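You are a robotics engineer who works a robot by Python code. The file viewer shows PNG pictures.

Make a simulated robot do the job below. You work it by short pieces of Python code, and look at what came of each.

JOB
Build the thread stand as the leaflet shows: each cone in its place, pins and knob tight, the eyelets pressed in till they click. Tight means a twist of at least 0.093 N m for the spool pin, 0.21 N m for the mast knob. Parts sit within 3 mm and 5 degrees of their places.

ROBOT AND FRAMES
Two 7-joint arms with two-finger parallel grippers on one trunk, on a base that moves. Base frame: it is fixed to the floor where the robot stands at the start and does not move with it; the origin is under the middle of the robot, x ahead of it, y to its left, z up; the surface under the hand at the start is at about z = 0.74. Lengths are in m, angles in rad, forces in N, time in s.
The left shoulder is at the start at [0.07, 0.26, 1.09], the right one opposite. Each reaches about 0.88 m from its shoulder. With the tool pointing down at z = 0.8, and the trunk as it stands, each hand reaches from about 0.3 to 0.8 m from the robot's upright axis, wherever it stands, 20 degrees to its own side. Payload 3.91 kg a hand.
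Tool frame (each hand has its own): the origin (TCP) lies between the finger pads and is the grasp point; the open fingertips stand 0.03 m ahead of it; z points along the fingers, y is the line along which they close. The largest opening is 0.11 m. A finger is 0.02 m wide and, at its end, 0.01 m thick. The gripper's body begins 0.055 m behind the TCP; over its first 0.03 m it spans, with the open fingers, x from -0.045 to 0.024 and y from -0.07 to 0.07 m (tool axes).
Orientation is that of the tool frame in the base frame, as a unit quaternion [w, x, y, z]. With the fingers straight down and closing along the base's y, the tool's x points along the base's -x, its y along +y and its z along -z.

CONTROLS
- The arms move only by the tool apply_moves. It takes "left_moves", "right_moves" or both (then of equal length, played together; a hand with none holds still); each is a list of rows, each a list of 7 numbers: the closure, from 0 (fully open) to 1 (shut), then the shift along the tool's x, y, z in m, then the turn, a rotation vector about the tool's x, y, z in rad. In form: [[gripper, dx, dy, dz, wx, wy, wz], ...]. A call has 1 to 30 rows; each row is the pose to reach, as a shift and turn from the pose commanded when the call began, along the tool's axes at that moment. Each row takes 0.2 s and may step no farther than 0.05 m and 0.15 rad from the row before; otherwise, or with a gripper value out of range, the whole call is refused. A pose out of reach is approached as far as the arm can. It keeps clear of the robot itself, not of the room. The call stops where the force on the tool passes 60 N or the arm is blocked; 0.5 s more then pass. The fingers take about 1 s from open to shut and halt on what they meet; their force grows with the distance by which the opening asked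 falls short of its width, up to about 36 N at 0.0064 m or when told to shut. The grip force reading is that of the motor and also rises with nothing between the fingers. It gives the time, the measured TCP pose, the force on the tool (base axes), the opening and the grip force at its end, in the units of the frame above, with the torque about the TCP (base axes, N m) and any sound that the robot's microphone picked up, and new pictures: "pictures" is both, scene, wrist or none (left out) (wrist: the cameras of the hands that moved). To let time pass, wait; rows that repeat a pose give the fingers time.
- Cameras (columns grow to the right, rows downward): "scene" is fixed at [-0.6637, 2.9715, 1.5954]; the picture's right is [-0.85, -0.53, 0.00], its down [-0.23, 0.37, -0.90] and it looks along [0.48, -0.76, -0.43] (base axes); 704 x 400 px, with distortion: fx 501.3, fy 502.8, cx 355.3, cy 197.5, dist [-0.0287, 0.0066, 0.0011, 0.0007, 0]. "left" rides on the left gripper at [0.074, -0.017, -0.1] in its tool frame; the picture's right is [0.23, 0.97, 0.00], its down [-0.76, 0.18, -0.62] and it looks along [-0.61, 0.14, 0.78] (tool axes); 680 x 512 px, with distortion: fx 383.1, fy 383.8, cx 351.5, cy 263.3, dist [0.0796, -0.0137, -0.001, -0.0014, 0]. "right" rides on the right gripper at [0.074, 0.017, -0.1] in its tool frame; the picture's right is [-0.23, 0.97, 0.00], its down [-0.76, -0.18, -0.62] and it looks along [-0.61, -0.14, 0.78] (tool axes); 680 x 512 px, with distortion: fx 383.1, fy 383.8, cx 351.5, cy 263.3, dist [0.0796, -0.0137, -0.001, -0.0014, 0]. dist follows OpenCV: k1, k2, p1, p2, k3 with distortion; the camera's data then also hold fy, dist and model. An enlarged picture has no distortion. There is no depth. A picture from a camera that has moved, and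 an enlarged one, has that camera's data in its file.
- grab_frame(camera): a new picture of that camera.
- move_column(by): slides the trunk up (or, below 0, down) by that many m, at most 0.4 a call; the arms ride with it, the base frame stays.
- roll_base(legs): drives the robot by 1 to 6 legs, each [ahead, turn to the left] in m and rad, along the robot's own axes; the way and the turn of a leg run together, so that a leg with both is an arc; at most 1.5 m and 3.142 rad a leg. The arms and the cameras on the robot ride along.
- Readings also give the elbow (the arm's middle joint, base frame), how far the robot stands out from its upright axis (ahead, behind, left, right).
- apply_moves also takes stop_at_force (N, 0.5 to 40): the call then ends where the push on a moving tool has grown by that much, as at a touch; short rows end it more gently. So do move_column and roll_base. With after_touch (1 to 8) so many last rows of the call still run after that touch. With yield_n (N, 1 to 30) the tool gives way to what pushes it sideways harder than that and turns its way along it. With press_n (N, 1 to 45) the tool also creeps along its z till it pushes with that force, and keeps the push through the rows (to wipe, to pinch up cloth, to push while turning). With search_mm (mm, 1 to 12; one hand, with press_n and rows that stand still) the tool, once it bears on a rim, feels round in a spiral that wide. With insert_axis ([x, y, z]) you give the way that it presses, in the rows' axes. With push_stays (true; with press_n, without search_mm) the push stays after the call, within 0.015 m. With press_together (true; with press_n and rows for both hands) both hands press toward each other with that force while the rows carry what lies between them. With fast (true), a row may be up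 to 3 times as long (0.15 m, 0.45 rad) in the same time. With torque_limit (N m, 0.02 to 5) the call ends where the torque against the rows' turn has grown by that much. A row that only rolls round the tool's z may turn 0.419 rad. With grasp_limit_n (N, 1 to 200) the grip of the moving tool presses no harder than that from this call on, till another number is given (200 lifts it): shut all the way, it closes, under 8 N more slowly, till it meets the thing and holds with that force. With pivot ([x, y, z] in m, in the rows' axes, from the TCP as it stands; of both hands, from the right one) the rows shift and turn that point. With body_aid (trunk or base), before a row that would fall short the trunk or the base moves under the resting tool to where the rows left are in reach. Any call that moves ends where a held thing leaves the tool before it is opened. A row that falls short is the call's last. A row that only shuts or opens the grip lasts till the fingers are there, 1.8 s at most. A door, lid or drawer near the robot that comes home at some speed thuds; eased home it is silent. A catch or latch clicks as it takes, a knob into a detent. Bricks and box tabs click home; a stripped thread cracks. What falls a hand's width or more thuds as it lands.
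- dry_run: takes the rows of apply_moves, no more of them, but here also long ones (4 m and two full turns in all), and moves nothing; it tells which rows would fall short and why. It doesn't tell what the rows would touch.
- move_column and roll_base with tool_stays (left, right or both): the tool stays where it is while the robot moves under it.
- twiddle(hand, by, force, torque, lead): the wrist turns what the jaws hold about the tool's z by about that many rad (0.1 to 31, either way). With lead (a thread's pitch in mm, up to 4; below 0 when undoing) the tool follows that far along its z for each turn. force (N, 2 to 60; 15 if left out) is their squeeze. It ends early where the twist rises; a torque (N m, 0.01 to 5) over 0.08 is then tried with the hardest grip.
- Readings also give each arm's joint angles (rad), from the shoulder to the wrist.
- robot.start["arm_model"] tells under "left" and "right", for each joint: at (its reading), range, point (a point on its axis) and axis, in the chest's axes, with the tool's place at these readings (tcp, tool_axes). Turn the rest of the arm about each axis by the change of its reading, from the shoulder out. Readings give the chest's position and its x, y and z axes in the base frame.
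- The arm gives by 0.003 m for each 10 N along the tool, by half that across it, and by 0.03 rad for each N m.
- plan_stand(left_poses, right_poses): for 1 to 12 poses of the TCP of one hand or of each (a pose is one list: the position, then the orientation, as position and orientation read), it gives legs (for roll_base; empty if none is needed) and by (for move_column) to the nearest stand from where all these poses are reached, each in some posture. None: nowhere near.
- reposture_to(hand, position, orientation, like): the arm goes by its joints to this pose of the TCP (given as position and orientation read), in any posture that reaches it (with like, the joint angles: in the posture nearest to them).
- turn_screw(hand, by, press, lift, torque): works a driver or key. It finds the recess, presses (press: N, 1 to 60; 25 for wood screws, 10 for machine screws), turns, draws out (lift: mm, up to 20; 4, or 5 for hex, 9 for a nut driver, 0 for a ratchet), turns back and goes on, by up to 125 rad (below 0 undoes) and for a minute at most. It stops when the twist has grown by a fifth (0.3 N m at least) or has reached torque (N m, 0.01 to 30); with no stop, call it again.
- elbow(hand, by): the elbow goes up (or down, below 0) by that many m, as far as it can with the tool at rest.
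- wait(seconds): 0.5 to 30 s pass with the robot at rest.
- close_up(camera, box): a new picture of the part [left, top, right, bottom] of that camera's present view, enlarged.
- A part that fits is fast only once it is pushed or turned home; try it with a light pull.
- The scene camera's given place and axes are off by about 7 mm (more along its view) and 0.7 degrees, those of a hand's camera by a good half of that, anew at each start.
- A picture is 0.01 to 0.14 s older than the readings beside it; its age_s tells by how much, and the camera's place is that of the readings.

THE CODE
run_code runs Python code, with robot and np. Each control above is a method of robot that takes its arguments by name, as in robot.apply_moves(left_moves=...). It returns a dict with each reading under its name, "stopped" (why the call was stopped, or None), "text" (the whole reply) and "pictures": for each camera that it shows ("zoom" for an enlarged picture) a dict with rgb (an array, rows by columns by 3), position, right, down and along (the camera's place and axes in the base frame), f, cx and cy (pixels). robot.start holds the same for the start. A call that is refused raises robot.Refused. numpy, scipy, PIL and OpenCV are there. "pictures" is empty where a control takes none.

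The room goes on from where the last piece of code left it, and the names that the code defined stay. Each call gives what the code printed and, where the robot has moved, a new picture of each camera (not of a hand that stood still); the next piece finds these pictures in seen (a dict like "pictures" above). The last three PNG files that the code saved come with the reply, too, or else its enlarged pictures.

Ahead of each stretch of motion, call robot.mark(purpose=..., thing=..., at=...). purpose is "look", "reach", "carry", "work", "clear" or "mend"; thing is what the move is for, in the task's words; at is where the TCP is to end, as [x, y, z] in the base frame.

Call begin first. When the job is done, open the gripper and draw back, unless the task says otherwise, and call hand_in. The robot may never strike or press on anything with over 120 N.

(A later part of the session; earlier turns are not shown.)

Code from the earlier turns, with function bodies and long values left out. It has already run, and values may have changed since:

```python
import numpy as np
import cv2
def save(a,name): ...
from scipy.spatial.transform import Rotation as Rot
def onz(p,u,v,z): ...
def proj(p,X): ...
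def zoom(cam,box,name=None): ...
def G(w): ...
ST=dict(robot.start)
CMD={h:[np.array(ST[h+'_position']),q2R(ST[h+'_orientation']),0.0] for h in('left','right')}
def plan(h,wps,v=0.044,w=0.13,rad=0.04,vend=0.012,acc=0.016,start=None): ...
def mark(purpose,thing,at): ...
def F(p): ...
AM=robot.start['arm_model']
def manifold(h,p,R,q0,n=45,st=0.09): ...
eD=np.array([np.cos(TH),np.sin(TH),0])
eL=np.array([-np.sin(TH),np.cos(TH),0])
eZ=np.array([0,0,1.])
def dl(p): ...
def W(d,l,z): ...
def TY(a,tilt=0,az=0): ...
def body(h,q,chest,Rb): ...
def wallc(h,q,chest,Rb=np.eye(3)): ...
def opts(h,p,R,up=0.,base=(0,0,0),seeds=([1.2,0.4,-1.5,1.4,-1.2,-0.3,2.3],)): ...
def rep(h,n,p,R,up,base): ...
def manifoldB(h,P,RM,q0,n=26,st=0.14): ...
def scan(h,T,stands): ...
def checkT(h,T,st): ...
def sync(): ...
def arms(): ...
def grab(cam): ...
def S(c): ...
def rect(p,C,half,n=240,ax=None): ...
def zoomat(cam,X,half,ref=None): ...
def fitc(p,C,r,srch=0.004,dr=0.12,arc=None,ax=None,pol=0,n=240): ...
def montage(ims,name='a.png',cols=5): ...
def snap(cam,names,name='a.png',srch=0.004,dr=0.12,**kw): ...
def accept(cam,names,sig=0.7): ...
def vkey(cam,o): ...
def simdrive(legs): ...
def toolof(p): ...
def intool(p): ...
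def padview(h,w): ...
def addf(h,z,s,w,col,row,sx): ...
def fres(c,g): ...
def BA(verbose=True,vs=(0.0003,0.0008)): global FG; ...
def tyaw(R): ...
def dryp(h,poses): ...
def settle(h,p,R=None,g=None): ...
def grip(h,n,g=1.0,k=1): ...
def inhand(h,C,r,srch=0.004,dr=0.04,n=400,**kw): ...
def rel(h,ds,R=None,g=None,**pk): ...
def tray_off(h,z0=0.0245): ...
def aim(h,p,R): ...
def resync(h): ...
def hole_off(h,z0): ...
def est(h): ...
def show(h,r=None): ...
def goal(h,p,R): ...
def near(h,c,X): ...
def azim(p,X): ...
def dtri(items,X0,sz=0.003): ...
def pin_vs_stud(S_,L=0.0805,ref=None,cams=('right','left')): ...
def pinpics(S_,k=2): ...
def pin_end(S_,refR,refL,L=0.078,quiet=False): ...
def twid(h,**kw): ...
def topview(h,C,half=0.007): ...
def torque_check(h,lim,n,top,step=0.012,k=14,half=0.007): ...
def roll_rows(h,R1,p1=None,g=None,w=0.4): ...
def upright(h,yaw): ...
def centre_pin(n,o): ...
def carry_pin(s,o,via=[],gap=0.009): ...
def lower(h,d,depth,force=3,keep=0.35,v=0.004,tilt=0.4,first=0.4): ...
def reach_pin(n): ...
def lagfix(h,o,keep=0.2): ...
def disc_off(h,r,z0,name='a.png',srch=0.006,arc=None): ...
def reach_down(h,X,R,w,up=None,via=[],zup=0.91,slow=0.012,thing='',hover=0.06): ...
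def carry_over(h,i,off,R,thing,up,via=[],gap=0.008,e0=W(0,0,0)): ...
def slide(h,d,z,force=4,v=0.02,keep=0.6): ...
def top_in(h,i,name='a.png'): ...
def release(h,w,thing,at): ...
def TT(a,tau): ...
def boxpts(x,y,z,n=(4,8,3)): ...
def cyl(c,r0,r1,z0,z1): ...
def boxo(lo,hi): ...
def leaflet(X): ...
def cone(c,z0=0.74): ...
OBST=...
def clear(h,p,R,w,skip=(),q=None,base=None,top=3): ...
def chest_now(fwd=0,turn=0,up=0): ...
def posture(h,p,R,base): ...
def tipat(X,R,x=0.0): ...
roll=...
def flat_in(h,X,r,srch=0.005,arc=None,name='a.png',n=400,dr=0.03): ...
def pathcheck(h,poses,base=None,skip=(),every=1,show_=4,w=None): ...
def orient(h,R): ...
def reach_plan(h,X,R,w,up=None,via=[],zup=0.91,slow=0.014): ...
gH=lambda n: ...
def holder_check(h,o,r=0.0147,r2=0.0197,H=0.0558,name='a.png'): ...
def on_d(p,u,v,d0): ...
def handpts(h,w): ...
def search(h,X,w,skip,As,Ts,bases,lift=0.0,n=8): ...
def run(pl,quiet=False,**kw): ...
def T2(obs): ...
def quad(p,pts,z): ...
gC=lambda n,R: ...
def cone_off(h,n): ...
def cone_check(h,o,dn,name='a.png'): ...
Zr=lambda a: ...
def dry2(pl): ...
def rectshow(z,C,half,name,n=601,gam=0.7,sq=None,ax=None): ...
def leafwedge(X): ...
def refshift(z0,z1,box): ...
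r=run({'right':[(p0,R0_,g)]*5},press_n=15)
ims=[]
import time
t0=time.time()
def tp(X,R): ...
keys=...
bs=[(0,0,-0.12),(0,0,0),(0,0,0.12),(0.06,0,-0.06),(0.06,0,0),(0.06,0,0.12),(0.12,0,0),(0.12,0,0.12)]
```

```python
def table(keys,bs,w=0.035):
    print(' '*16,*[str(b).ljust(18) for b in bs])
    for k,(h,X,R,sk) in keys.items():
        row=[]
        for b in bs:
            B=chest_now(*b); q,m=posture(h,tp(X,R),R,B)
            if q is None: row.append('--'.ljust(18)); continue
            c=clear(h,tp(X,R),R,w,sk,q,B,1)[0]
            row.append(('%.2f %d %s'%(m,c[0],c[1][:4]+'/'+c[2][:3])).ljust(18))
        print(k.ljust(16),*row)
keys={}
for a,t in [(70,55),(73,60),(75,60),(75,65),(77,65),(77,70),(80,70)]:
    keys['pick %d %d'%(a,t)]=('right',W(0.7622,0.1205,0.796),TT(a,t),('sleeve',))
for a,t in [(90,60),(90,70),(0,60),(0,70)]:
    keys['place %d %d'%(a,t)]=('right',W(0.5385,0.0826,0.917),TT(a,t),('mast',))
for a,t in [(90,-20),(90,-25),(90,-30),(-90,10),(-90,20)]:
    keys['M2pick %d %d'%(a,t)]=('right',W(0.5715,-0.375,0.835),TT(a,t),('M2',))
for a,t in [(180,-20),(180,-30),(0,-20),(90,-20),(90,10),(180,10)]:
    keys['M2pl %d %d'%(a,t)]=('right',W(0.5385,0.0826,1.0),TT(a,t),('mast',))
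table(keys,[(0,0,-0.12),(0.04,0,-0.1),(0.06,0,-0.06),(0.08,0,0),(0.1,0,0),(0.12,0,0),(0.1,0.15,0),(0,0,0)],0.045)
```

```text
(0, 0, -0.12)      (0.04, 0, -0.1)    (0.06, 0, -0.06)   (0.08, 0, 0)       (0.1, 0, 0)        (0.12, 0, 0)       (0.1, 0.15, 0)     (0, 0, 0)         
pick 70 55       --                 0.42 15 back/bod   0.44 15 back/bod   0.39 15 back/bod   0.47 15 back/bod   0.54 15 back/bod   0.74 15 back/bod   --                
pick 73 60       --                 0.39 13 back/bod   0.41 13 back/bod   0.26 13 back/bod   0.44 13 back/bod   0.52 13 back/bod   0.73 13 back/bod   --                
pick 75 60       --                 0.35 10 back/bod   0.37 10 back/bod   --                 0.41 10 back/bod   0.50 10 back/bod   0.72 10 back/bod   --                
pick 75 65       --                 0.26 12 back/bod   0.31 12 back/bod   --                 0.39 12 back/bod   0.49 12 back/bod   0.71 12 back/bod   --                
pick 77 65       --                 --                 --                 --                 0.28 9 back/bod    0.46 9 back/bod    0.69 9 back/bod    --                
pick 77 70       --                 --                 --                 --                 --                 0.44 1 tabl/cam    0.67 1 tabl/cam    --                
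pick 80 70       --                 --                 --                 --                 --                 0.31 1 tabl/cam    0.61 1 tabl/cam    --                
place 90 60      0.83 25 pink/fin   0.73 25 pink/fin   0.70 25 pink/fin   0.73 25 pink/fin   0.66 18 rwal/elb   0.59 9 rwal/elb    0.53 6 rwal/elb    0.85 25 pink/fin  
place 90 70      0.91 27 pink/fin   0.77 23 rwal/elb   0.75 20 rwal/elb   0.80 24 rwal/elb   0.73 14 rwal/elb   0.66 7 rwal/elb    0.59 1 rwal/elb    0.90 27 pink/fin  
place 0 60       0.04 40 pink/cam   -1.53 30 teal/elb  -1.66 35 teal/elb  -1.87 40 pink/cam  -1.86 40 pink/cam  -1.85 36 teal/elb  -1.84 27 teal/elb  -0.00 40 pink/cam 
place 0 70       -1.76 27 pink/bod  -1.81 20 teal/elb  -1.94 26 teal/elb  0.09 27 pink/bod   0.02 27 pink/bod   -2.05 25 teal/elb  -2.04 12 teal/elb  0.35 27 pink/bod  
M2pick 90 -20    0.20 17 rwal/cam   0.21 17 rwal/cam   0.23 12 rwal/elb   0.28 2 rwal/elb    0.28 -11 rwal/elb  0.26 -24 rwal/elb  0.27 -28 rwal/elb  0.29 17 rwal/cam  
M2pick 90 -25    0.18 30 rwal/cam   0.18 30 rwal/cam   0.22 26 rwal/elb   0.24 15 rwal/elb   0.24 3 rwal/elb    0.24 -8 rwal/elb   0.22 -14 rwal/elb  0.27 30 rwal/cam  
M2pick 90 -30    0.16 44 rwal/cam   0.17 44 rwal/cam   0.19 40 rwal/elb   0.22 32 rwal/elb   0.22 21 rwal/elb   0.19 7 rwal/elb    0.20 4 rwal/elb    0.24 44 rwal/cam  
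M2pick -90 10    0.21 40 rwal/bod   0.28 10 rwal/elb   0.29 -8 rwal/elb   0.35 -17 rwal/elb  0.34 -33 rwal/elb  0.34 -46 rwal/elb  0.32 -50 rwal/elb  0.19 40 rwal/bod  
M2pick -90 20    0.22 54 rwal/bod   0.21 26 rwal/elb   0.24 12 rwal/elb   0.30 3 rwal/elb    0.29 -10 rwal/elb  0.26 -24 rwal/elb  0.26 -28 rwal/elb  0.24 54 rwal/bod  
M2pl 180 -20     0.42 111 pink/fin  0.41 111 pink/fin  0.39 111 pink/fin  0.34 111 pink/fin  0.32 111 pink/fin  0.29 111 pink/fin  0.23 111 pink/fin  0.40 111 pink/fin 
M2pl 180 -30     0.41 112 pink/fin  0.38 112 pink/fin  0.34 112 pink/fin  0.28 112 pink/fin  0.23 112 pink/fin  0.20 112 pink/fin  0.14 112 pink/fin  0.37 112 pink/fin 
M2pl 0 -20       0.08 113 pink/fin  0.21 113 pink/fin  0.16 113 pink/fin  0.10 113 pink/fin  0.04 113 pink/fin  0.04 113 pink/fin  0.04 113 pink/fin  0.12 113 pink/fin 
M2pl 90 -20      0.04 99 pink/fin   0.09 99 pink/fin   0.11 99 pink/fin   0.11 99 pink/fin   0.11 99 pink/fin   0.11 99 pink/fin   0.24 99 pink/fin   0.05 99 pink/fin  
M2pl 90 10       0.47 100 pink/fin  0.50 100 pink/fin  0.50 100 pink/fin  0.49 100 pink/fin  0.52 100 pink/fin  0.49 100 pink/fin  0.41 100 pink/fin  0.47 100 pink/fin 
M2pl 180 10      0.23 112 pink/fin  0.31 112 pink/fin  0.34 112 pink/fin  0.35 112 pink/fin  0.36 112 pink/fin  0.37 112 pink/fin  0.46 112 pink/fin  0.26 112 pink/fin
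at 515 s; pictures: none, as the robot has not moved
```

```python
keys={}
for a,t in [(70,55),(72,58),(73,60),(75,60)]:
    keys['pick %d %d'%(a,t)]=('right',W(0.7622,0.1205,0.796),TT(a,t),('sleeve',))
    keys['lift %d %d'%(a,t)]=('right',W(0.7622,0.1205,0.85),TT(a,t),('sleeve',))
keys['place']=('right',W(0.5385,0.0826,0.917),TT(90,60),('mast',))
keys['M2pick']=('right',W(0.5715,-0.375,0.835),TT(90,-30),('M2',))
keys['M2lift']=('right',W(0.5715,-0.375,0.875),TT(90,-30),('M2',))
keys['M2pl']=('right',W(0.5385,0.0826,1.0),TT(180,-30),('mast',))
for a,t in [(0,0),(0,15),(180,-15),(180,-25),(90,0)]:
    keys['arm pk %d %d'%(a,t)]=('right',W(0.71,-0.176,0.757),TT(a,t),('redarm','hub','table'))
    keys['arm pl %d %d'%(a,t)]=('right',W(0.5085,0.0826,1.01),TT(a,t),())
keys['eye pick']=('right',W(0.53,-0.26,0.765),TT(60,0),('table',))
keys['eye pick 90']=('right',W(0.53,-0.26,0.765),TT(90,0),('table',))
table(keys,[(0,0,-0.16),(0,0,-0.2),(0,0,-0.25),(0.04,0,-0.1),(0.05,0,-0.05),(0.04,0,0),(0.04,0,0.1),(0.08,0,0)],0.045)
```

```text
(0, 0, -0.16)      (0, 0, -0.2)       (0, 0, -0.25)      (0.04, 0, -0.1)    (0.05, 0, -0.05)   (0.04, 0, 0)       (0.04, 0, 0.1)     (0.08, 0, 0)      
pick 70 55       0.25 15 back/bod   0.35 15 back/bod   0.40 15 back/bod   0.42 15 back/bod   0.36 15 back/bod   --                 --                 0.39 15 back/bod  
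lift 70 55       0.37 15 back/bod   0.40 15 back/bod   0.41 15 back/bod   0.49 15 back/bod   0.46 15 back/bod   0.30 15 back/bod   --                 0.50 15 back/bod  
pick 72 58       --                 0.34 13 back/bod   0.39 13 back/bod   0.40 13 back/bod   0.32 13 back/bod   --                 --                 0.35 13 back/bod  
lift 72 58       0.36 13 back/bod   0.40 13 back/bod   0.42 13 back/bod   0.48 13 back/bod   0.45 13 back/bod   --                 --                 0.49 13 back/bod  
pick 73 60       --                 0.30 13 back/bod   0.39 13 back/bod   0.39 13 back/bod   --                 --                 --                 0.26 13 back/bod  
lift 73 60       0.35 13 back/bod   0.39 13 back/bod   0.42 13 back/bod   0.48 13 back/bod   0.45 13 back/bod   --                 --                 0.48 13 back/bod  
pick 75 60       --                 --                 0.35 10 back/bod   0.35 10 back/bod   --                 --                 --                 --                
lift 75 60       0.20 10 back/bod   0.36 10 back/bod   0.39 10 back/bod   0.45 10 back/bod   0.42 10 back/bod   --                 --                 0.46 10 back/bod  
place            0.82 25 pink/fin   0.83 25 pink/fin   0.83 25 pink/fin   0.73 25 pink/fin   0.76 25 pink/fin   0.85 25 pink/fin   0.86 25 pink/fin   0.73 25 pink/fin  
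M2pick           0.14 44 rwal/cam   0.11 44 rwal/cam   0.07 44 rwal/cam   0.17 44 rwal/cam   0.19 44 rwal/cam   0.24 44 rwal/cam   0.32 44 rwal/cam   0.22 32 rwal/elb  
M2lift           0.11 44 rwal/cam   0.08 44 rwal/cam   0.04 44 rwal/cam   0.13 44 rwal/cam   0.17 44 rwal/cam   0.20 44 rwal/cam   0.29 44 rwal/cam   0.19 29 rwal/elb  
M2pl             0.41 112 pink/fin  0.41 112 pink/fin  0.40 112 pink/fin  0.38 112 pink/fin  0.35 112 pink/fin  0.33 112 pink/fin  0.30 112 pink/fin  0.28 112 pink/fin 
arm pk 0 0       -0.50 55 back/wri  -0.44 55 back/wri  -0.43 55 back/wri  -0.19 55 back/wri  -0.21 55 back/wri  --                 --                 0.18 55 back/wri  
arm pl 0 0       0.09 104 mast/fin  0.13 104 mast/fin  0.19 104 mast/fin  0.07 104 mast/fin  0.09 104 mast/fin  0.06 104 mast/fin  0.01 104 mast/fin  0.12 104 mast/fin 
arm pk 0 15      0.44 92 back/bod   0.40 92 back/bod   0.38 92 back/bod   0.47 92 back/bod   0.50 92 back/bod   0.56 92 back/bod   --                 0.53 92 back/bod  
arm pl 0 15      0.06 105 mast/fin  0.03 105 mast/fin  0.02 105 mast/fin  0.13 105 mast/fin  0.16 105 mast/fin  0.14 105 mast/fin  0.09 105 mast/fin  0.26 105 mast/fin 
arm pk 180 -15   0.43 49 back/cam   0.40 49 back/cam   0.37 49 back/cam   0.47 49 back/cam   0.52 49 back/cam   0.56 49 back/cam   --                 0.55 49 back/cam  
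arm pl 180 -15   0.42 105 mast/fin  0.41 105 mast/fin  0.39 105 mast/fin  0.43 105 mast/fin  0.40 105 mast/fin  0.38 105 mast/fin  0.36 105 mast/fin  0.36 105 mast/fin 
arm pk 180 -25   0.52 75 back/cam   0.50 75 back/cam   0.47 75 back/cam   0.56 73 rwal/elb   0.64 75 back/cam   0.76 75 back/cam   0.31 75 back/cam   0.74 66 rwal/elb  
arm pl 180 -25   0.43 103 mast/fin  0.44 103 mast/fin  0.39 103 mast/fin  0.40 103 mast/fin  0.36 103 mast/fin  0.35 103 mast/fin  0.32 103 mast/fin  0.28 103 mast/fin 
arm pk 90 0      -0.58 47 back/bod  -0.58 47 back/bod  -0.58 47 back/bod  -0.36 47 back/bod  -0.40 47 back/bod  --                 --                 0.17 47 back/bod  
arm pl 90 0      0.36 102 mast/fin  0.35 102 mast/fin  0.30 102 mast/fin  0.41 102 mast/fin  0.40 102 mast/fin  0.39 102 mast/fin  0.38 102 mast/fin  0.39 102 mast/fin 
eye pick         0.32 26 rwal/elb   0.31 27 rwal/elb   0.28 33 rwal/elb   0.36 -2 rwal/elb   0.40 -2 rwal/elb   0.45 15 rwal/elb   0.52 51 M2/bod     0.44 -13 rwal/elb 
eye pick 90      0.33 26 rwal/elb   0.31 28 rwal/elb   0.28 33 rwal/elb   0.36 -1 rwal/elb   0.40 -2 rwal/elb   0.43 15 rwal/elb   0.52 39 M2/cam     0.44 -13 rwal/elb
at 515 s; pictures: none, as the robot has not moved
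```

```python
for up in (0,-0.1,-0.22):
    B=chest_now(0,0,up); q,m=posture('left',CMD['left'][0],CMD['left'][1],B)
    Xa,ra=body('left',q,*B); print(up,np.round(q,2),round(m,2),np.round([dl(x) for x in Xa[:4]],2).tolist())
    q,m=posture('right',W(0.60,0.03,0.93),TT(80,30),B); Xa,ra=body('right',q,*B); print('  R',np.round(q,2),round(m,2),np.round([dl(x) for x in Xa[:4]],2).tolist())
B=chest_now(0,0,-0.22); R=TT(73,60); q,m=posture('right',tp(W(0.7622,0.1205,0.796),R),R,B); Xa,ra=body('right',q,*B); print('  R',np.round(q,2),round(m,2),np.round([dl(x) for x in Xa[:6]],2).tolist())
print(np.round(AM['right']['range'],2))
z=zoom('scene',[270,40,560,200],'a.png')
```

```text
0 [ 1.45  1.11 -1.54  2.04 -0.82  0.27  1.16] 0.48 [[0.12, 0.42, 1.25], [0.24, 0.57, 1.24], [0.36, 0.71, 1.23], [0.44, 0.59, 1.19]]
  R [ 1.52  0.31 -1.82  1.32 -0.84  0.28  1.1 ] 0.62 [[0.04, -0.09, 1.25], [0.21, -0.16, 1.24], [0.39, -0.24, 1.22], [0.49, -0.15, 1.16]]
-0.1 [ 1.78  1.12 -1.63  2.08 -0.87  0.42  1.34] 0.43 [[0.12, 0.42, 1.15], [0.24, 0.57, 1.17], [0.36, 0.71, 1.19], [0.44, 0.59, 1.17]]
  R [ 1.74  0.33 -1.86  1.42 -0.86  0.4   1.25] 0.61 [[0.04, -0.09, 1.15], [0.21, -0.17, 1.18], [0.38, -0.24, 1.2], [0.48, -0.15, 1.15]]
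-0.22 [ 2.14  1.06 -1.71  2.   -0.93  0.65  1.49] 0.51 [[0.12, 0.42, 1.03], [0.24, 0.56, 1.08], [0.35, 0.7, 1.14], [0.43, 0.59, 1.15]]
  R [ 1.99  0.31 -1.9   1.41 -0.88  0.61  1.36] 0.59 [[0.04, -0.09, 1.03], [0.2, -0.16, 1.1], [0.36, -0.23, 1.17], [0.47, -0.15, 1.13]]
  R [ 1.48 -0.04 -2.02  0.44 -0.11  0.92  1.48] 0.36 [[0.04, -0.09, 1.03], [0.23, -0.1, 1.01], [0.41, -0.11, 0.98], [0.56, -0.08, 0.94], [0.64, -0.07, 0.93], [0.71, -0.05, 0.9]]
[[-1.15  2.97]
 [-0.4   2.57]
 [-2.57  2.57]
 [ 0.03  2.51]
 [-1.47  1.47]
 [-2.01  2.01]
 [-3.    3.  ]]
at 515 s; pictures: a.png
```

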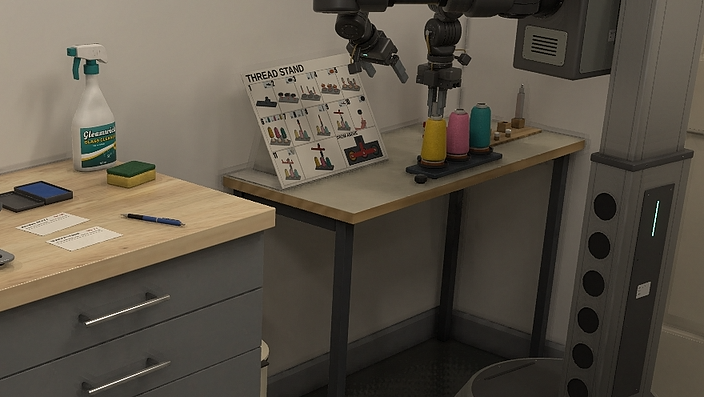

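```python
RS=TT(73,60); XS=W(0.7622,0.1205,0.796); fw=0.11
th=ST['robot x, y, heading'][2]; dv=fw*np.array([np.cos(th),np.sin(th),0])
hov=tp(XS,RS)+W(-0.02,-0.03,0)-W(0,0,0)+[0,0,0.075]
pre=hov-dv; print(dl(hov),dl(pre))
p0,R0_,g=CMD['right']
pl=plan('right',[(p0+[0,0,0.05],None,G(0.032)),(W(0.60,0.07,0.95),TT(83,22),G(0.04)),(pre,RS,G(0.046))],rad=0.03,start=(p0,R0_,G(0.032)))
print(len(pl)); pathcheck('right',pl[3:]); pathcheck('right',pl[:4],skip=('mast',)); dryp('right',pl)
for s in (0.3,0.6,1):
    B=chest_now(fw*s); q,m=posture('right',pre+dv*s,RS,B); print(round(m,2),clear('right',pre+dv*s,RS,0.046,(),q,B))
    q,m=posture('left',CMD['left'][0]+dv*s,CMD['left'][1],B); print('  L',clear('left',CMD['left'][0]+dv*s,CMD['left'][1],0.09,(),q,B))
```

```text
[0.7376 0.0756 0.88  ] [0.629  0.0931 0.88  ]
12
right min joint margin 0.50 [(13, 'mast', 'body', [0.63, 0.09, 0.88]), (52, 'leaflet', 'finger', [0.63, 0.09, 0.88]), (55, 'teal3', 'body', [0.63, 0.09, 0.88]), (59, 'pink2', 'body', [0.63, 0.09, 0.88])]
right min joint margin 0.34 [(21, 'pink2', 'finger', [0.54, 0.08, 0.91]), (50, 'pin2', 'finger', [0.54, 0.08, 0.91]), (75, 'teal3', 'finger', [0.54, 0.08, 0.91]), (76, 'yel1', 'finger', [0.54, 0.08, 0.91])]
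right every row is in reach
0.71 [(37, 'mast', 'body'), (50, 'leaflet', 'finger'), (66, 'sleeve', 'finger')]
  L [(132, 'leaflet', 'finger'), (158, 'yel1', 'finger'), (196, 'pin1', 'finger')]
0.71 [(43, 'leaflet', 'finger'), (50, 'sleeve', 'finger'), (69, 'mast', 'body')]
  L [(104, 'leaflet', 'finger'), (163, 'yel1', 'finger'), (172, 'back', 'body')]
0.71 [(33, 'back', 'body'), (46, 'leaflet', 'finger'), (48, 'sleeve', 'finger')]
  L [(66, 'leaflet', 'finger'), (129, 'back', 'body'), (177, 'yel1', 'finger')]
at 515 s; pictures: scene
```

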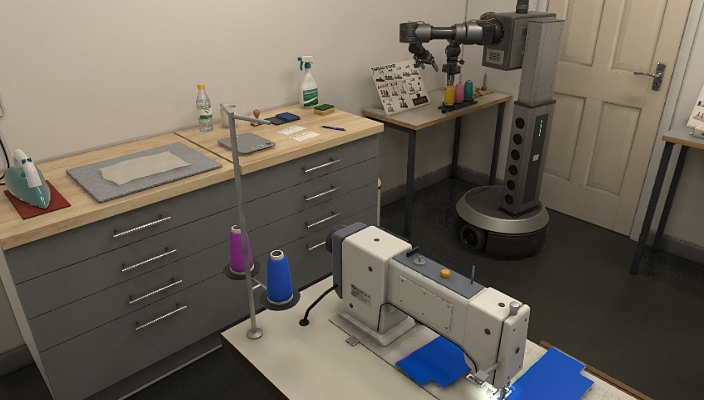

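```python
hov=tp(XS,RS)+W(-0.02,-0.03,0)-W(0,0,0)+[0,0,0.1]; pre=hov-dv
p0,R0_,g=CMD['right']
release('right',0.032,'lower mast',p0+[0,0,0.05])
pl=plan('right',[(p0+[0,0,0.05],None,G(0.032)),(W(0.59,0.08,0.945),TT(83,22),G(0.04)),(pre,RS,G(0.046))],rad=0.03)
c=pathcheck('right',pl[3:])
assert c>20
mark('reach','sleeve',pre)
r=run({'right':pl},stop_at_force=None) if False else run({'right':pl})
if not r['stopped']:
    mark('reach','sleeve',hov)
    roll([[fw,0]]); arms(); show('right')
```

```text
right min joint margin 0.49 [(14, 'mast', 'finger', [0.57, 0.08, 0.94]), (58, 'leaflet', 'finger', [0.63, 0.09, 0.9]), (62, 'teal3', 'cam', [0.63, 0.09, 0.91]), (63, 'pink2', 'finger', [0.57, 0.08, 0.94])]
Traceback (most recent call last):
  File "code128", line 6, in <module>
    assert c>20
           ^^^^
AssertionError
at 517 s; pictures: scene, right
```

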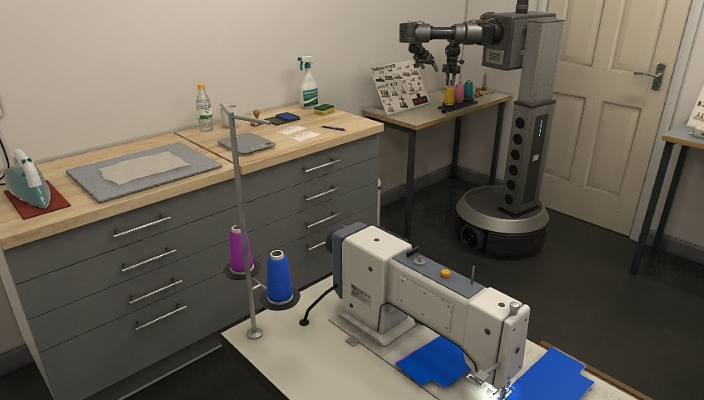

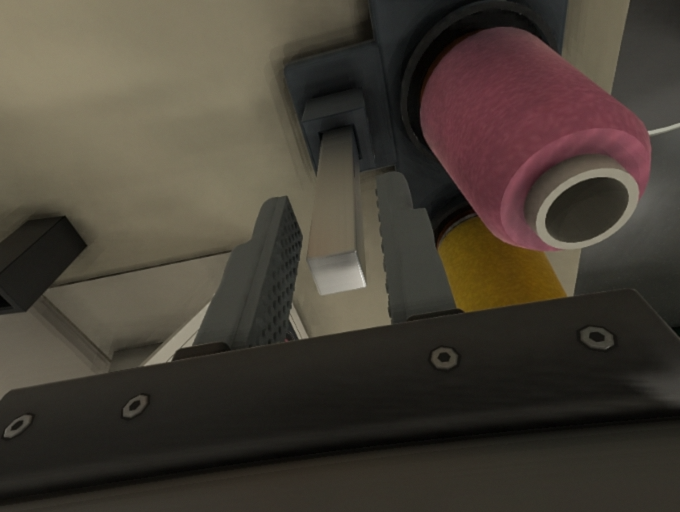

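```python
C=W(0.5385,0.0826,0.8955)
zmt=zoomat('right',C,0.016); zmt2=zoomat('left',C,0.016)
a=rectshow(zmt,C,0.014,None,sq=0.016); b=rectshow(zmt2,C,0.014,None,sq=0.016); montage([a,b],'a.png')
p0,R0_,g=CMD['right']
pl=plan('right',[(p0+[0,0,0.07],None,G(0.032)),(W(0.59,0.08,0.955),TT(83,22),G(0.04)),(pre,RS,G(0.046))],rad=0.03)
c=pathcheck('right',pl[3:]); assert c>20
mark('reach','sleeve',pre)
r=run({'right':pl})
if not r['stopped']:
    mark('reach','sleeve',hov)
    roll([[fw,0]]); arms(); show('right')
```

```text
right min joint margin 0.46 [(24, 'mast', 'body', [0.63, 0.09, 0.9]), (58, 'leaflet', 'finger', [0.63, 0.09, 0.9]), (62, 'teal3', 'cam', [0.63, 0.09, 0.91]), (63, 'pink2', 'finger', [0.56, 0.08, 0.96])]
right t=520.2 dl [0.631  0.092  0.8981] tyaw 72.77 zax [0.2533 0.8278] cmd-est [-2.   1.1  6.9] F [0.0, -0.4, 0.5] M [-0.03, -0.03, -0.03] w 0.0454 gf 0.1
base [0.1172 0.1579 0.    ] -9.44749492328526 None
left q [1.621, 1.11, -1.805, 2.049, -0.684, 0.276, 1.175] elbow dl [0.4741 0.6928 1.2547] tcp dl [0.6251 0.3219 1.0172]
right q [1.18, 0.323, -1.583, 1.175, -0.449, 0.347, 0.988] elbow dl [ 0.4662 -0.2545  1.1112] tcp dl [0.7368 0.0762 0.8973]
chest [0.1511, 0.1249, 1.2515] base [0.1513, 0.1256, -0.404] out [0.674, 0.284, 0.66, 0.421]
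right t=522.0 dl [0.7375 0.0747 0.8984] tyaw 72.65 zax [0.256  0.8266] cmd-est [0. 0. 0.] F [0.1, -0.3, 0.5] M [0.03, 0.03, 0.01] w 0.0454 gf 0.2
at 522 s; pictures: scene, right, left, a.png
```

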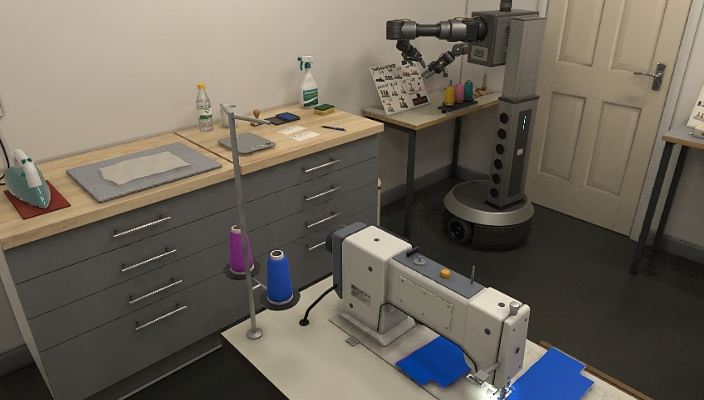

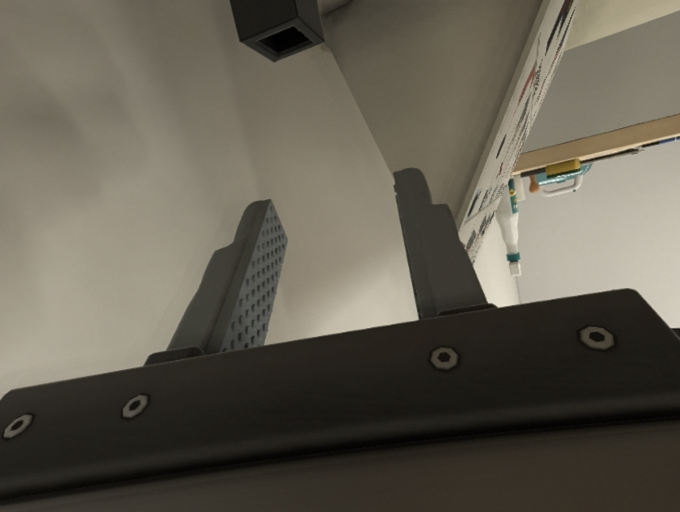

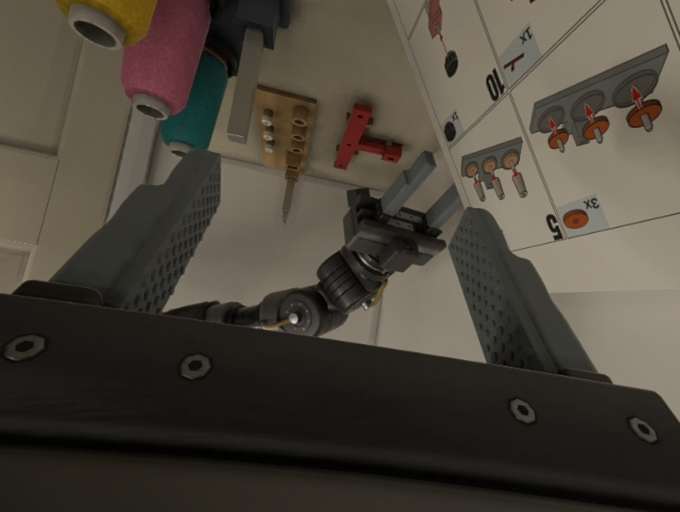

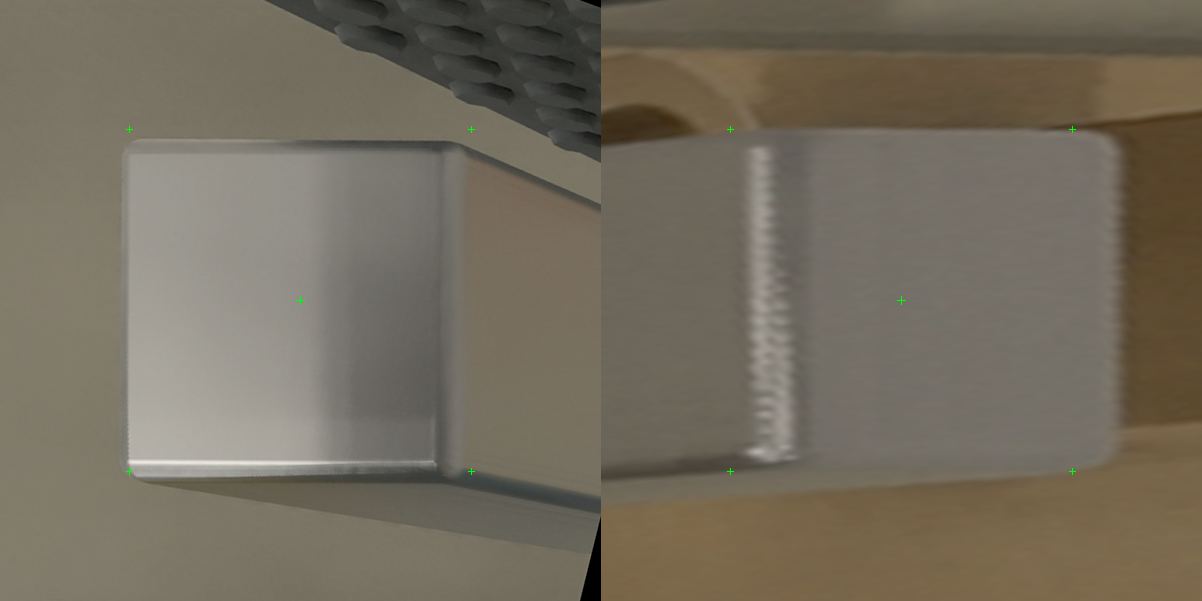

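```python
MT=W(0.5383,0.0826,0.8965)
C=W(0.7622,0.1205,0.811)
zs1=zoomat('right',C,0.026); save(zs1['rgb'],'b.png')
a=rectshow(zs1,C,0.022,'a.png',sq=0.0268,gam=0.5)
```

```text
at 522 s; pictures: b.png, a.png
```

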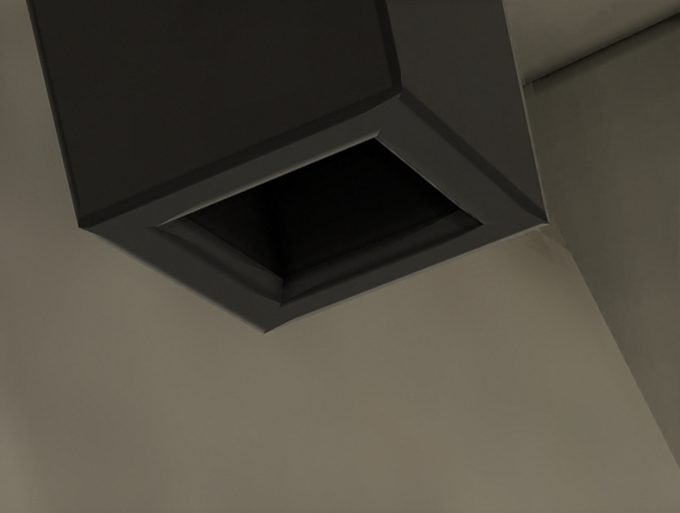

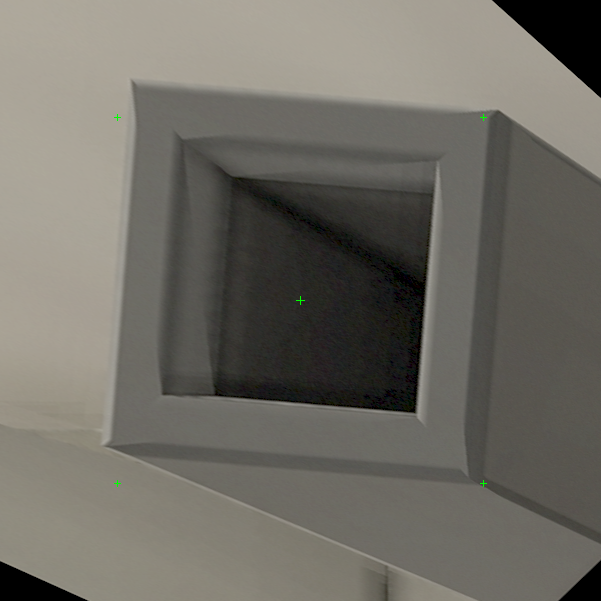

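```python
XS=W(0.7635,0.1205,0.796); PS=tp(XS,RS)
OBST['sleeve']=boxo((0.749,0.106,0.74),(0.778,0.135,0.811))
pl=plan('right',[(PS+[0,0,0.065],orient('right',RS)),(PS+[0,0,0.035],)],v=0.025,rad=0.03)
pathcheck('right',pl); dryp('right',pl)
mark('reach','sleeve',PS)
r=run({'right':pl}); print(dl(est('right')[0]-PS)*1000); arms()
```

```text
right min joint margin 0.52 [(8, 'sleeve', 'finger', [0.76, 0.11, 0.84]), (11, 'back', 'body', [0.76, 0.11, 0.85]), (16, 'leaflet', 'finger', [0.76, 0.11, 0.85]), (55, 'redarm', 'cam', [0.76, 0.11, 0.84])]
right every row is in reach
right t=523.3 dl [0.7586 0.1052 0.8418] tyaw 73.00 zax [0.2519 0.8267] cmd-est [ 0.4  0.4 -1.8] F [-0.4, 0.9, -0.5] M [0.0, 0.01, 0.01] w 0.0454 gf 0.1
[-0.3854 -0.4238 36.8362]
left q [1.621, 1.11, -1.805, 2.049, -0.684, 0.276, 1.175] elbow dl [0.4741 0.6928 1.2547] tcp dl [0.6267 0.3225 1.018 ]
right q [1.119, 0.138, -1.63, 0.84, -0.403, 0.476, 0.901] elbow dl [ 0.4752 -0.1844  1.0843] tcp dl [0.759  0.1055 0.8404]
chest [0.1541, 0.1248, 1.2524] base [0.1513, 0.1256, -0.404] out [0.691, 0.284, 0.66, 0.354]
at 523 s; pictures: scene, right
```

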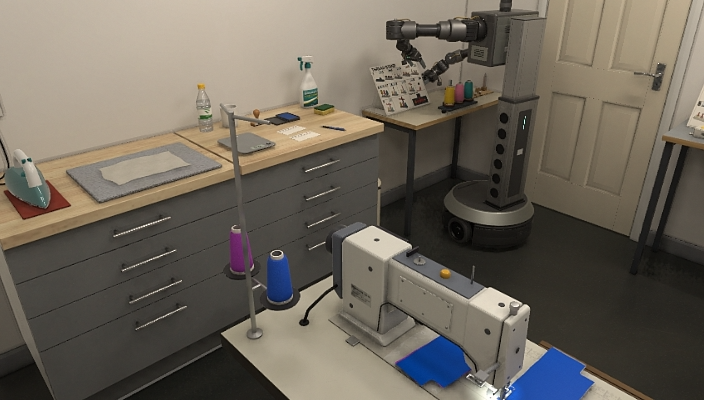

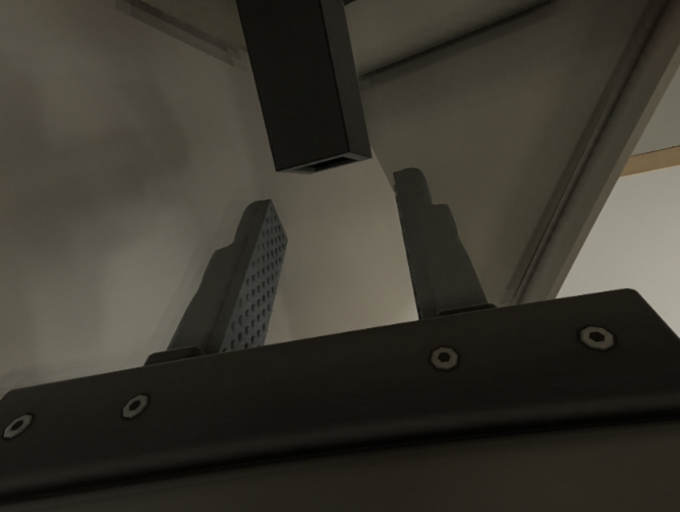

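```python
C=W(0.7638,0.1205,0.811); zs2=zoomat('right',C,0.02); save(zs2['rgb'],'b.png')
tgt=PS+0.002*RS.apply([0,0,1.])*[1,1,0]
pe=est('right')[0]
r=run({'right':plan('right',[(CMD['right'][0]+(tgt-pe),)],v=0.01,vend=0.006)},stop_at_force=6)
e=est('right')[0]-tgt; print('err',dl(e)*1000,'tool',RS.inv().apply(e)*1000)
if not r['stopped'] and abs(RS.inv().apply(e)[1])<0.003:
    grip('right',36)
```

```text
right t=525.2 dl [0.7598 0.1085 0.8027] tyaw 72.91 zax [0.2532 0.8258] cmd-est [ 0.  -0.9  0.5] F [1.1, -0.4, -0.5] M [0.01, 0.0, 0.0] w 0.0454 gf 0.1
err [ 0.3635  1.2963 -2.3179] tool [1.3344 0.0314 2.3245]
right t=526.1 dl [0.7595 0.1082 0.8025] tyaw 72.94 zax [0.2536 0.8262] cmd-est [ 0.3 -0.5  0.7] F [0.8, 0.2, 1.1] M [0.0, -0.01, 0.03] w 0.0261 gf 35.5
at 526 s; pictures: scene, right, b.png
```

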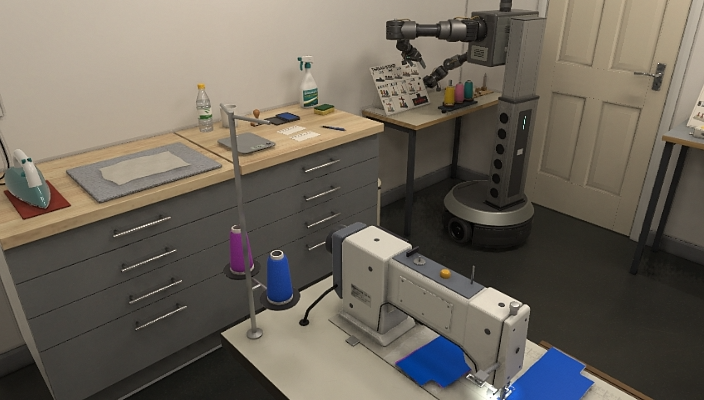

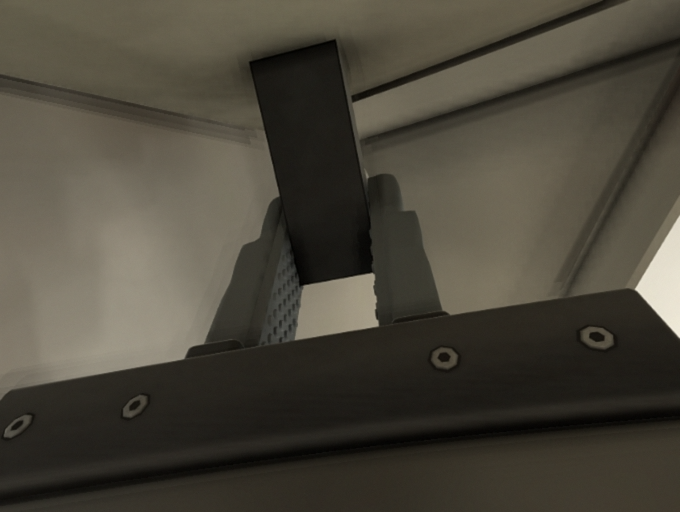

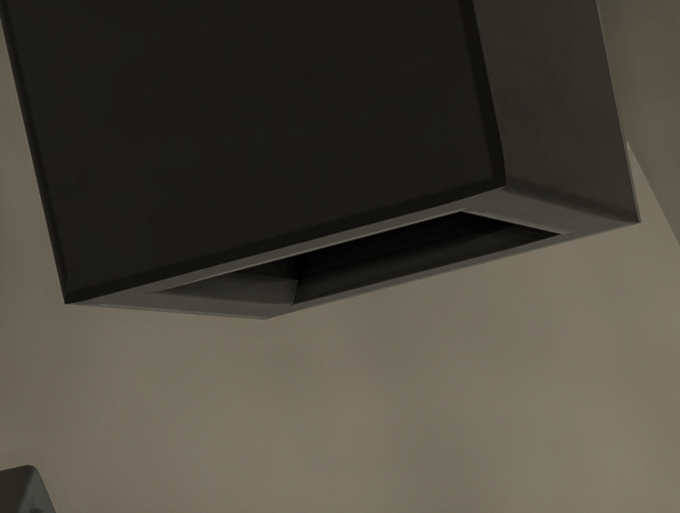

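```python
pe,Re=est('right')
SB=Re.inv().apply(W(0.7638,0.1205,0.741)-pe); SAX=Re.inv().apply([0,0,1.]); print('sleeve bottom in tool',SB,'axis',SAX)
RP=TT(89.75,60)
fw=0.105; th=ST['robot x, y, heading'][2]; dv=fw*np.array([np.cos(th),np.sin(th),0])
hov=MT+[0,0,0.028]-RP.apply(SB); pre=hov+dv; print(dl(hov),dl(pre))
p0=CMD['right'][0]
pl=plan('right',[(p0+[0,0,0.03]+W(-0.003,-0.002,0),),(p0+[0,0,0.11]+W(-0.04,-0.025,0),orient('right',TT(78,60))),(pre,orient('right',RP))],rad=0.03)
pathcheck('right',pl,skip=('sleeve',),w=0.026); ok=dryp('right',pl)
print([round(min(f(np.array([dl(p+R.apply(SB))]))[0] for n,f in OBST.items() if n not in('sleeve','table')),3) for p,R,g in pl])
```

```text
sleeve bottom in tool [ 0.0465 -0.0005  0.0422] axis [-0.8642 -0.0002 -0.5031]
[0.5378 0.0693 0.9859] [0.6413 0.0521 0.9859]
right min joint margin 0.51 [(13, 'back', 'body', [0.76, 0.11, 0.82]), (18, 'leaflet', 'finger', [0.76, 0.11, 0.82]), (39, 'rwall', 'elbow', [0.64, 0.05, 0.99]), (42, 'redarm', 'cam', [0.76, 0.11, 0.82])]
right every row is in reach
[np.float64(0.042), np.float64(0.049), np.float64(0.059), np.float64(0.07), np.float64(0.082), np.float64(0.097), np.float64(0.105), np.float64(0.1)]
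at 526 s; pictures: scene
```

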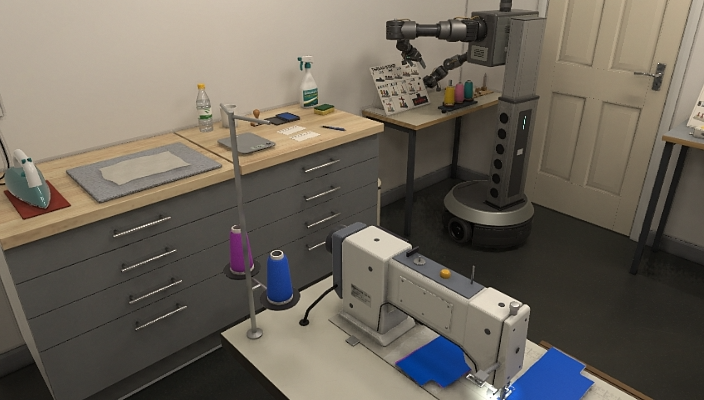

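```python
mark('carry','sleeve',pre)
r=run({'right':pl}); arms()
pe,Re=est('right'); print('bottom',dl(pe+Re.apply(SB)))
if not r['stopped'] and (pe+Re.apply(SB))[2]>0.912:
    mark('carry','sleeve',hov)
    roll([[-fw,0]]); arms(); show('right'); OBST.pop('sleeve')
    pe,Re=est('right'); print('bottom',dl(pe+Re.apply(SB)))
```

```text
right t=528.2 dl [0.6421 0.0531 0.9835] tyaw 89.79 zax [0.0013 0.867 ] cmd-est [-0.8 -1.   2.4] F [0.5, 0.0, -0.7] M [-0.03, -0.02, -0.03] w 0.0261 gf 36.4
left q [1.62, 1.11, -1.806, 2.049, -0.682, 0.276, 1.173] elbow dl [0.4741 0.6928 1.2547] tcp dl [0.6265 0.3223 1.018 ]
right q [1.316, 0.522, -1.576, 1.571, -0.606, 0.447, 0.984] elbow dl [ 0.4519 -0.3241  1.1674] tcp dl [0.6414 0.0533 0.9817]
chest [0.1526, 0.1249, 1.2525] base [0.1513, 0.1256, -0.404] out [0.616, 0.284, 0.659, 0.49]
bottom [0.6424 0.0665 0.9221]
base [0.0176 0.1727 0.    ] -9.619382261824503 None
left q [1.62, 1.11, -1.806, 2.049, -0.682, 0.276, 1.173] elbow dl [0.3723 0.7108 1.2547] tcp dl [0.525  0.339  1.0151]
right q [1.314, 0.52, -1.578, 1.569, -0.606, 0.449, 0.983] elbow dl [ 0.3451 -0.3065  1.1626] tcp dl [0.5419 0.0691 0.9792]
chest [0.0601, 0.1637, 1.2524] base [0.058, 0.1636, -0.407] out [0.62, 0.284, 0.66, 0.489]
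right t=529.4 dl [0.5426 0.0695 0.982 ] tyaw 89.85 zax [-0.0011  0.8677] cmd-est [0. 0. 0.] F [0.7, 0.3, -0.6] M [0.03, 0.0, -0.01] w 0.0261 gf 35.4
bottom [0.5427 0.083  0.9206]
at 529 s; pictures: scene, right, left
```

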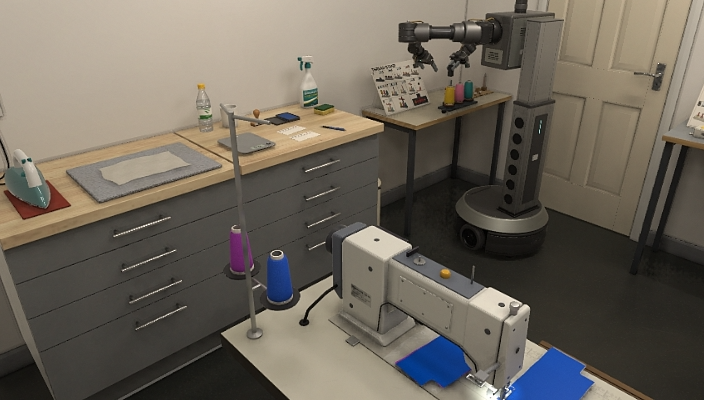

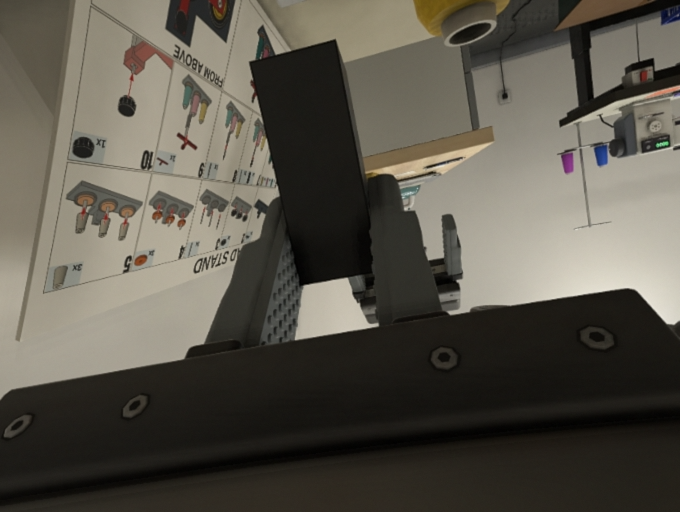

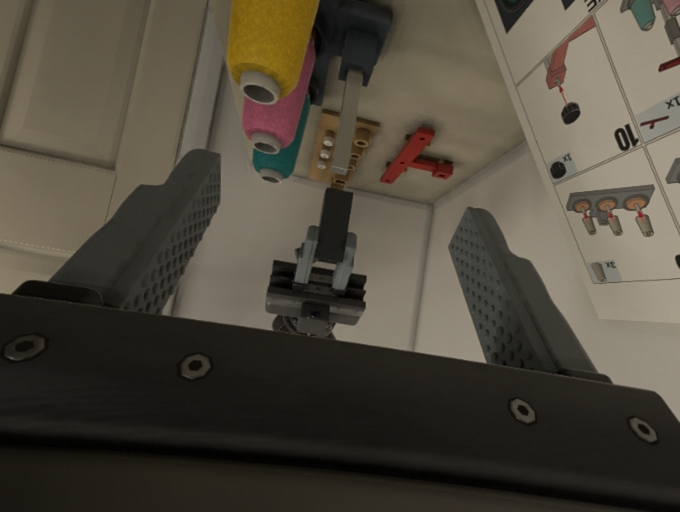

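```python
zb_=zoom('right',[230,10,360,108],'a.png'); zt_=zoom('right',[275,235,395,325],'b.png')
zl_=zoom('left',[295,145,385,213],'c.png')
```

```text
at 529 s; pictures: a.png, b.png, c.png
```

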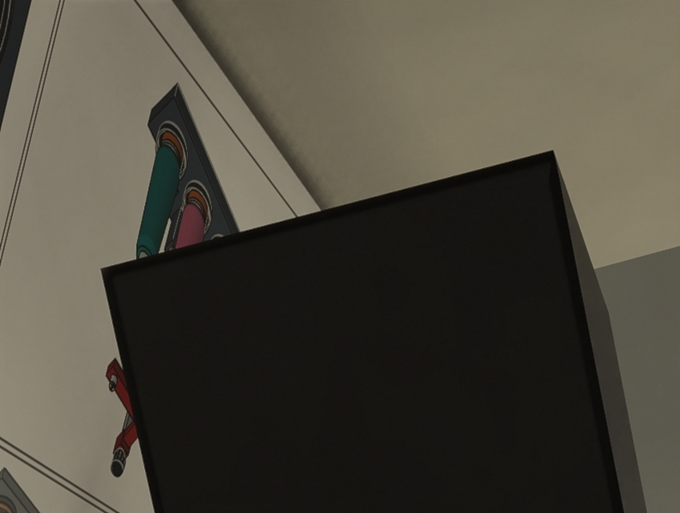

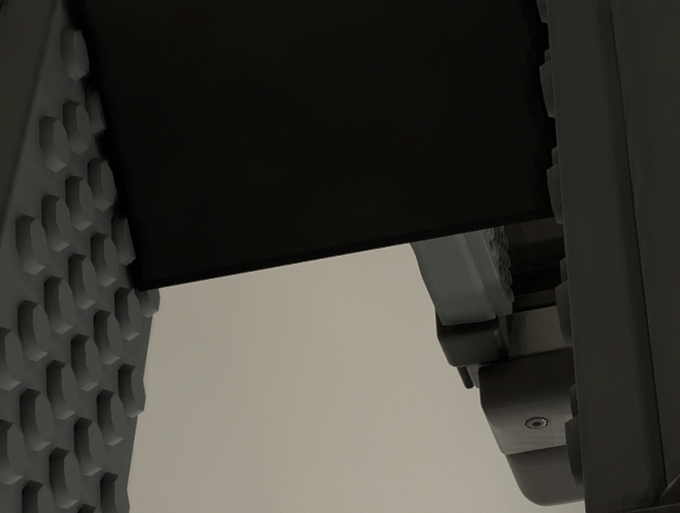

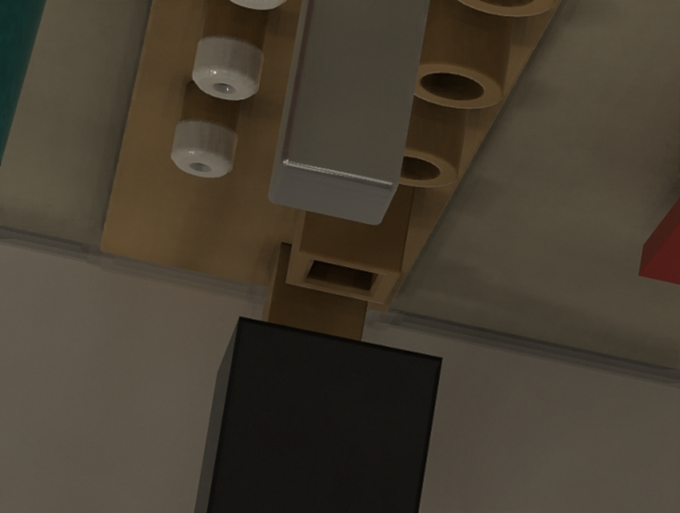

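```python
from scipy.optimize import least_squares
def fitbox(obs,X0,prior=(0.02,0.02,0.02),Rprior=None,sz=None):
    """obs: (picture, local point in table axes, (u,v)); returns origin, rotation (table axes), residuals"""
    M=np.array([eD,eL,eZ]).T; Fp=[F(o[0]) for o in obs]; R0=Rprior or Rot.identity()
    def res(x):
        R=Rot.from_rotvec(x[3:6])*R0; out=[]
        for f,(p,loc,uv) in zip(Fp,obs):
            X=X0+M@(x[:3]+R.apply(loc)); dist=(X-f['position'])@f['along']
            out+=list((proj(f,X)-uv)*dist/f['f']/0.0003)
        return np.array(out+list(x[3:6]/np.array(prior)))
    s=least_squares(res,np.zeros(6),x_scale=[1e-3]*3+[1e-2]*3)
    return X0+M@s.x[:3],Rot.from_rotvec(s.x[3:6])*R0,np.round(s.fun*0.3,2)
a=0.0134
pe,Re=est('right')
obs=[(zb_,(a,-a,0),(101,269)),(zb_,(-a,-a,0),(553,151)),(zb_,(-a,a,0),(608,313)),(zt_,(a,-a,0.07),(139,290))]
X,R,e=fitbox(obs,pe+Re.apply(SB)); print('right only',dl(X),np.degrees(R.as_rotvec()),e)
obs2=obs+[(zl_,(-a,a,0),(240,318)),(zl_,(a,a,0),(442,358)),(zl_,(-a,-a,0),(218,369))]
X2,R2_,e=fitbox(obs2,pe+Re.apply(SB)); print('both',dl(X2),np.degrees(R2_.as_rotvec()),e)
X3,R3,e=fitbox(obs2[4:],pe+Re.apply(SB),prior=(0.003,)*3); print('left',dl(X3),np.degrees(R3.as_rotvec()),e)
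print('pred',dl(pe+Re.apply(SB)),dl(Re.apply(SAX)))
print('sleeve by left',[dl(onz(F(zl_),u,v,X2[2])) for u,v in [(240,318),(442,358)]])
print('mast by left',quad(zl_,[(281,163),(397,185),(381,225),(268,202)],0.8962))
```

```text
right only [0.5423 0.0822 0.921 ] [ 0.385   0.6054 -0.4912] [ 0.08  0.02 -0.12  0.02  0.02 -0.07  0.01  0.04  0.1   0.16 -0.13]
both [0.5424 0.0838 0.9204] [ 0.8522  0.5486 -0.3508] [ 0.44 -0.12 -0.12 -0.09  0.1  -0.08  0.1  -0.86  0.03  0.18  0.2   0.32  0.27  0.64  0.22  0.14 -0.09]
left [0.5423 0.0825 0.9198] [ 0.0588 -0.0054 -0.0444] [-0.12 -0.39 -0.08 -0.05  0.2   0.44  0.1  -0.01 -0.08]
pred [0.5427 0.083  0.9206] [ 0.0071 -0.007   1.    ]
sleeve by left [array([0.529 , 0.0968, 0.9204]), array([0.5555, 0.0978, 0.9204])]
mast by left (array([0.539 , 0.0821, 0.8962]), array([15.5, 15.6, 16.1, 15.8]), array([-0.1,  4.4,  1. ,  2. ]))
at 529 s; pictures: none, as the robot has not moved
```

```python
SB=Re.inv().apply(W(0.5424,0.0826,0.9205)-pe)
R1=orient('right',RP); p0,R0_,g=CMD['right']
dp=W(-0.0037,0,-0.018)-(R1.apply(SB)-R0_.apply(SB))
mark('carry','sleeve',MT+[0,0,-0.033]-RP.apply(SB))
r=run({'right':plan('right',[(p0+dp*[1,1,0.5],R1),(p0+dp,)],v=0.008,rad=0.004,vend=0.004)},stop_at_force=5)
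pe,Re=est('right'); print('bottom',dl(pe+Re.apply(SB)),dl(Re.apply(SAX)))
zl_=zoomat('left',MT+[0,0,0.003],0.028); save(zl_['rgb'],'a.png')
zb_=zoom('right',[220,0,370,113],'b.png')
```

```text
right t=530.7 dl [0.5344 0.0702 0.9659] tyaw 89.89 zax [0.0026 0.8633] cmd-est [ 4.1 -0.5 -1.8] F [-0.6, 0.8, -0.4] M [0.01, 0.02, 0.0] w 0.0261 gf 36.4
bottom [0.5347 0.0827 0.9043] [-0.0015  0.0019  1.    ]
at 531 s; pictures: scene, right, a.png, b.png
```

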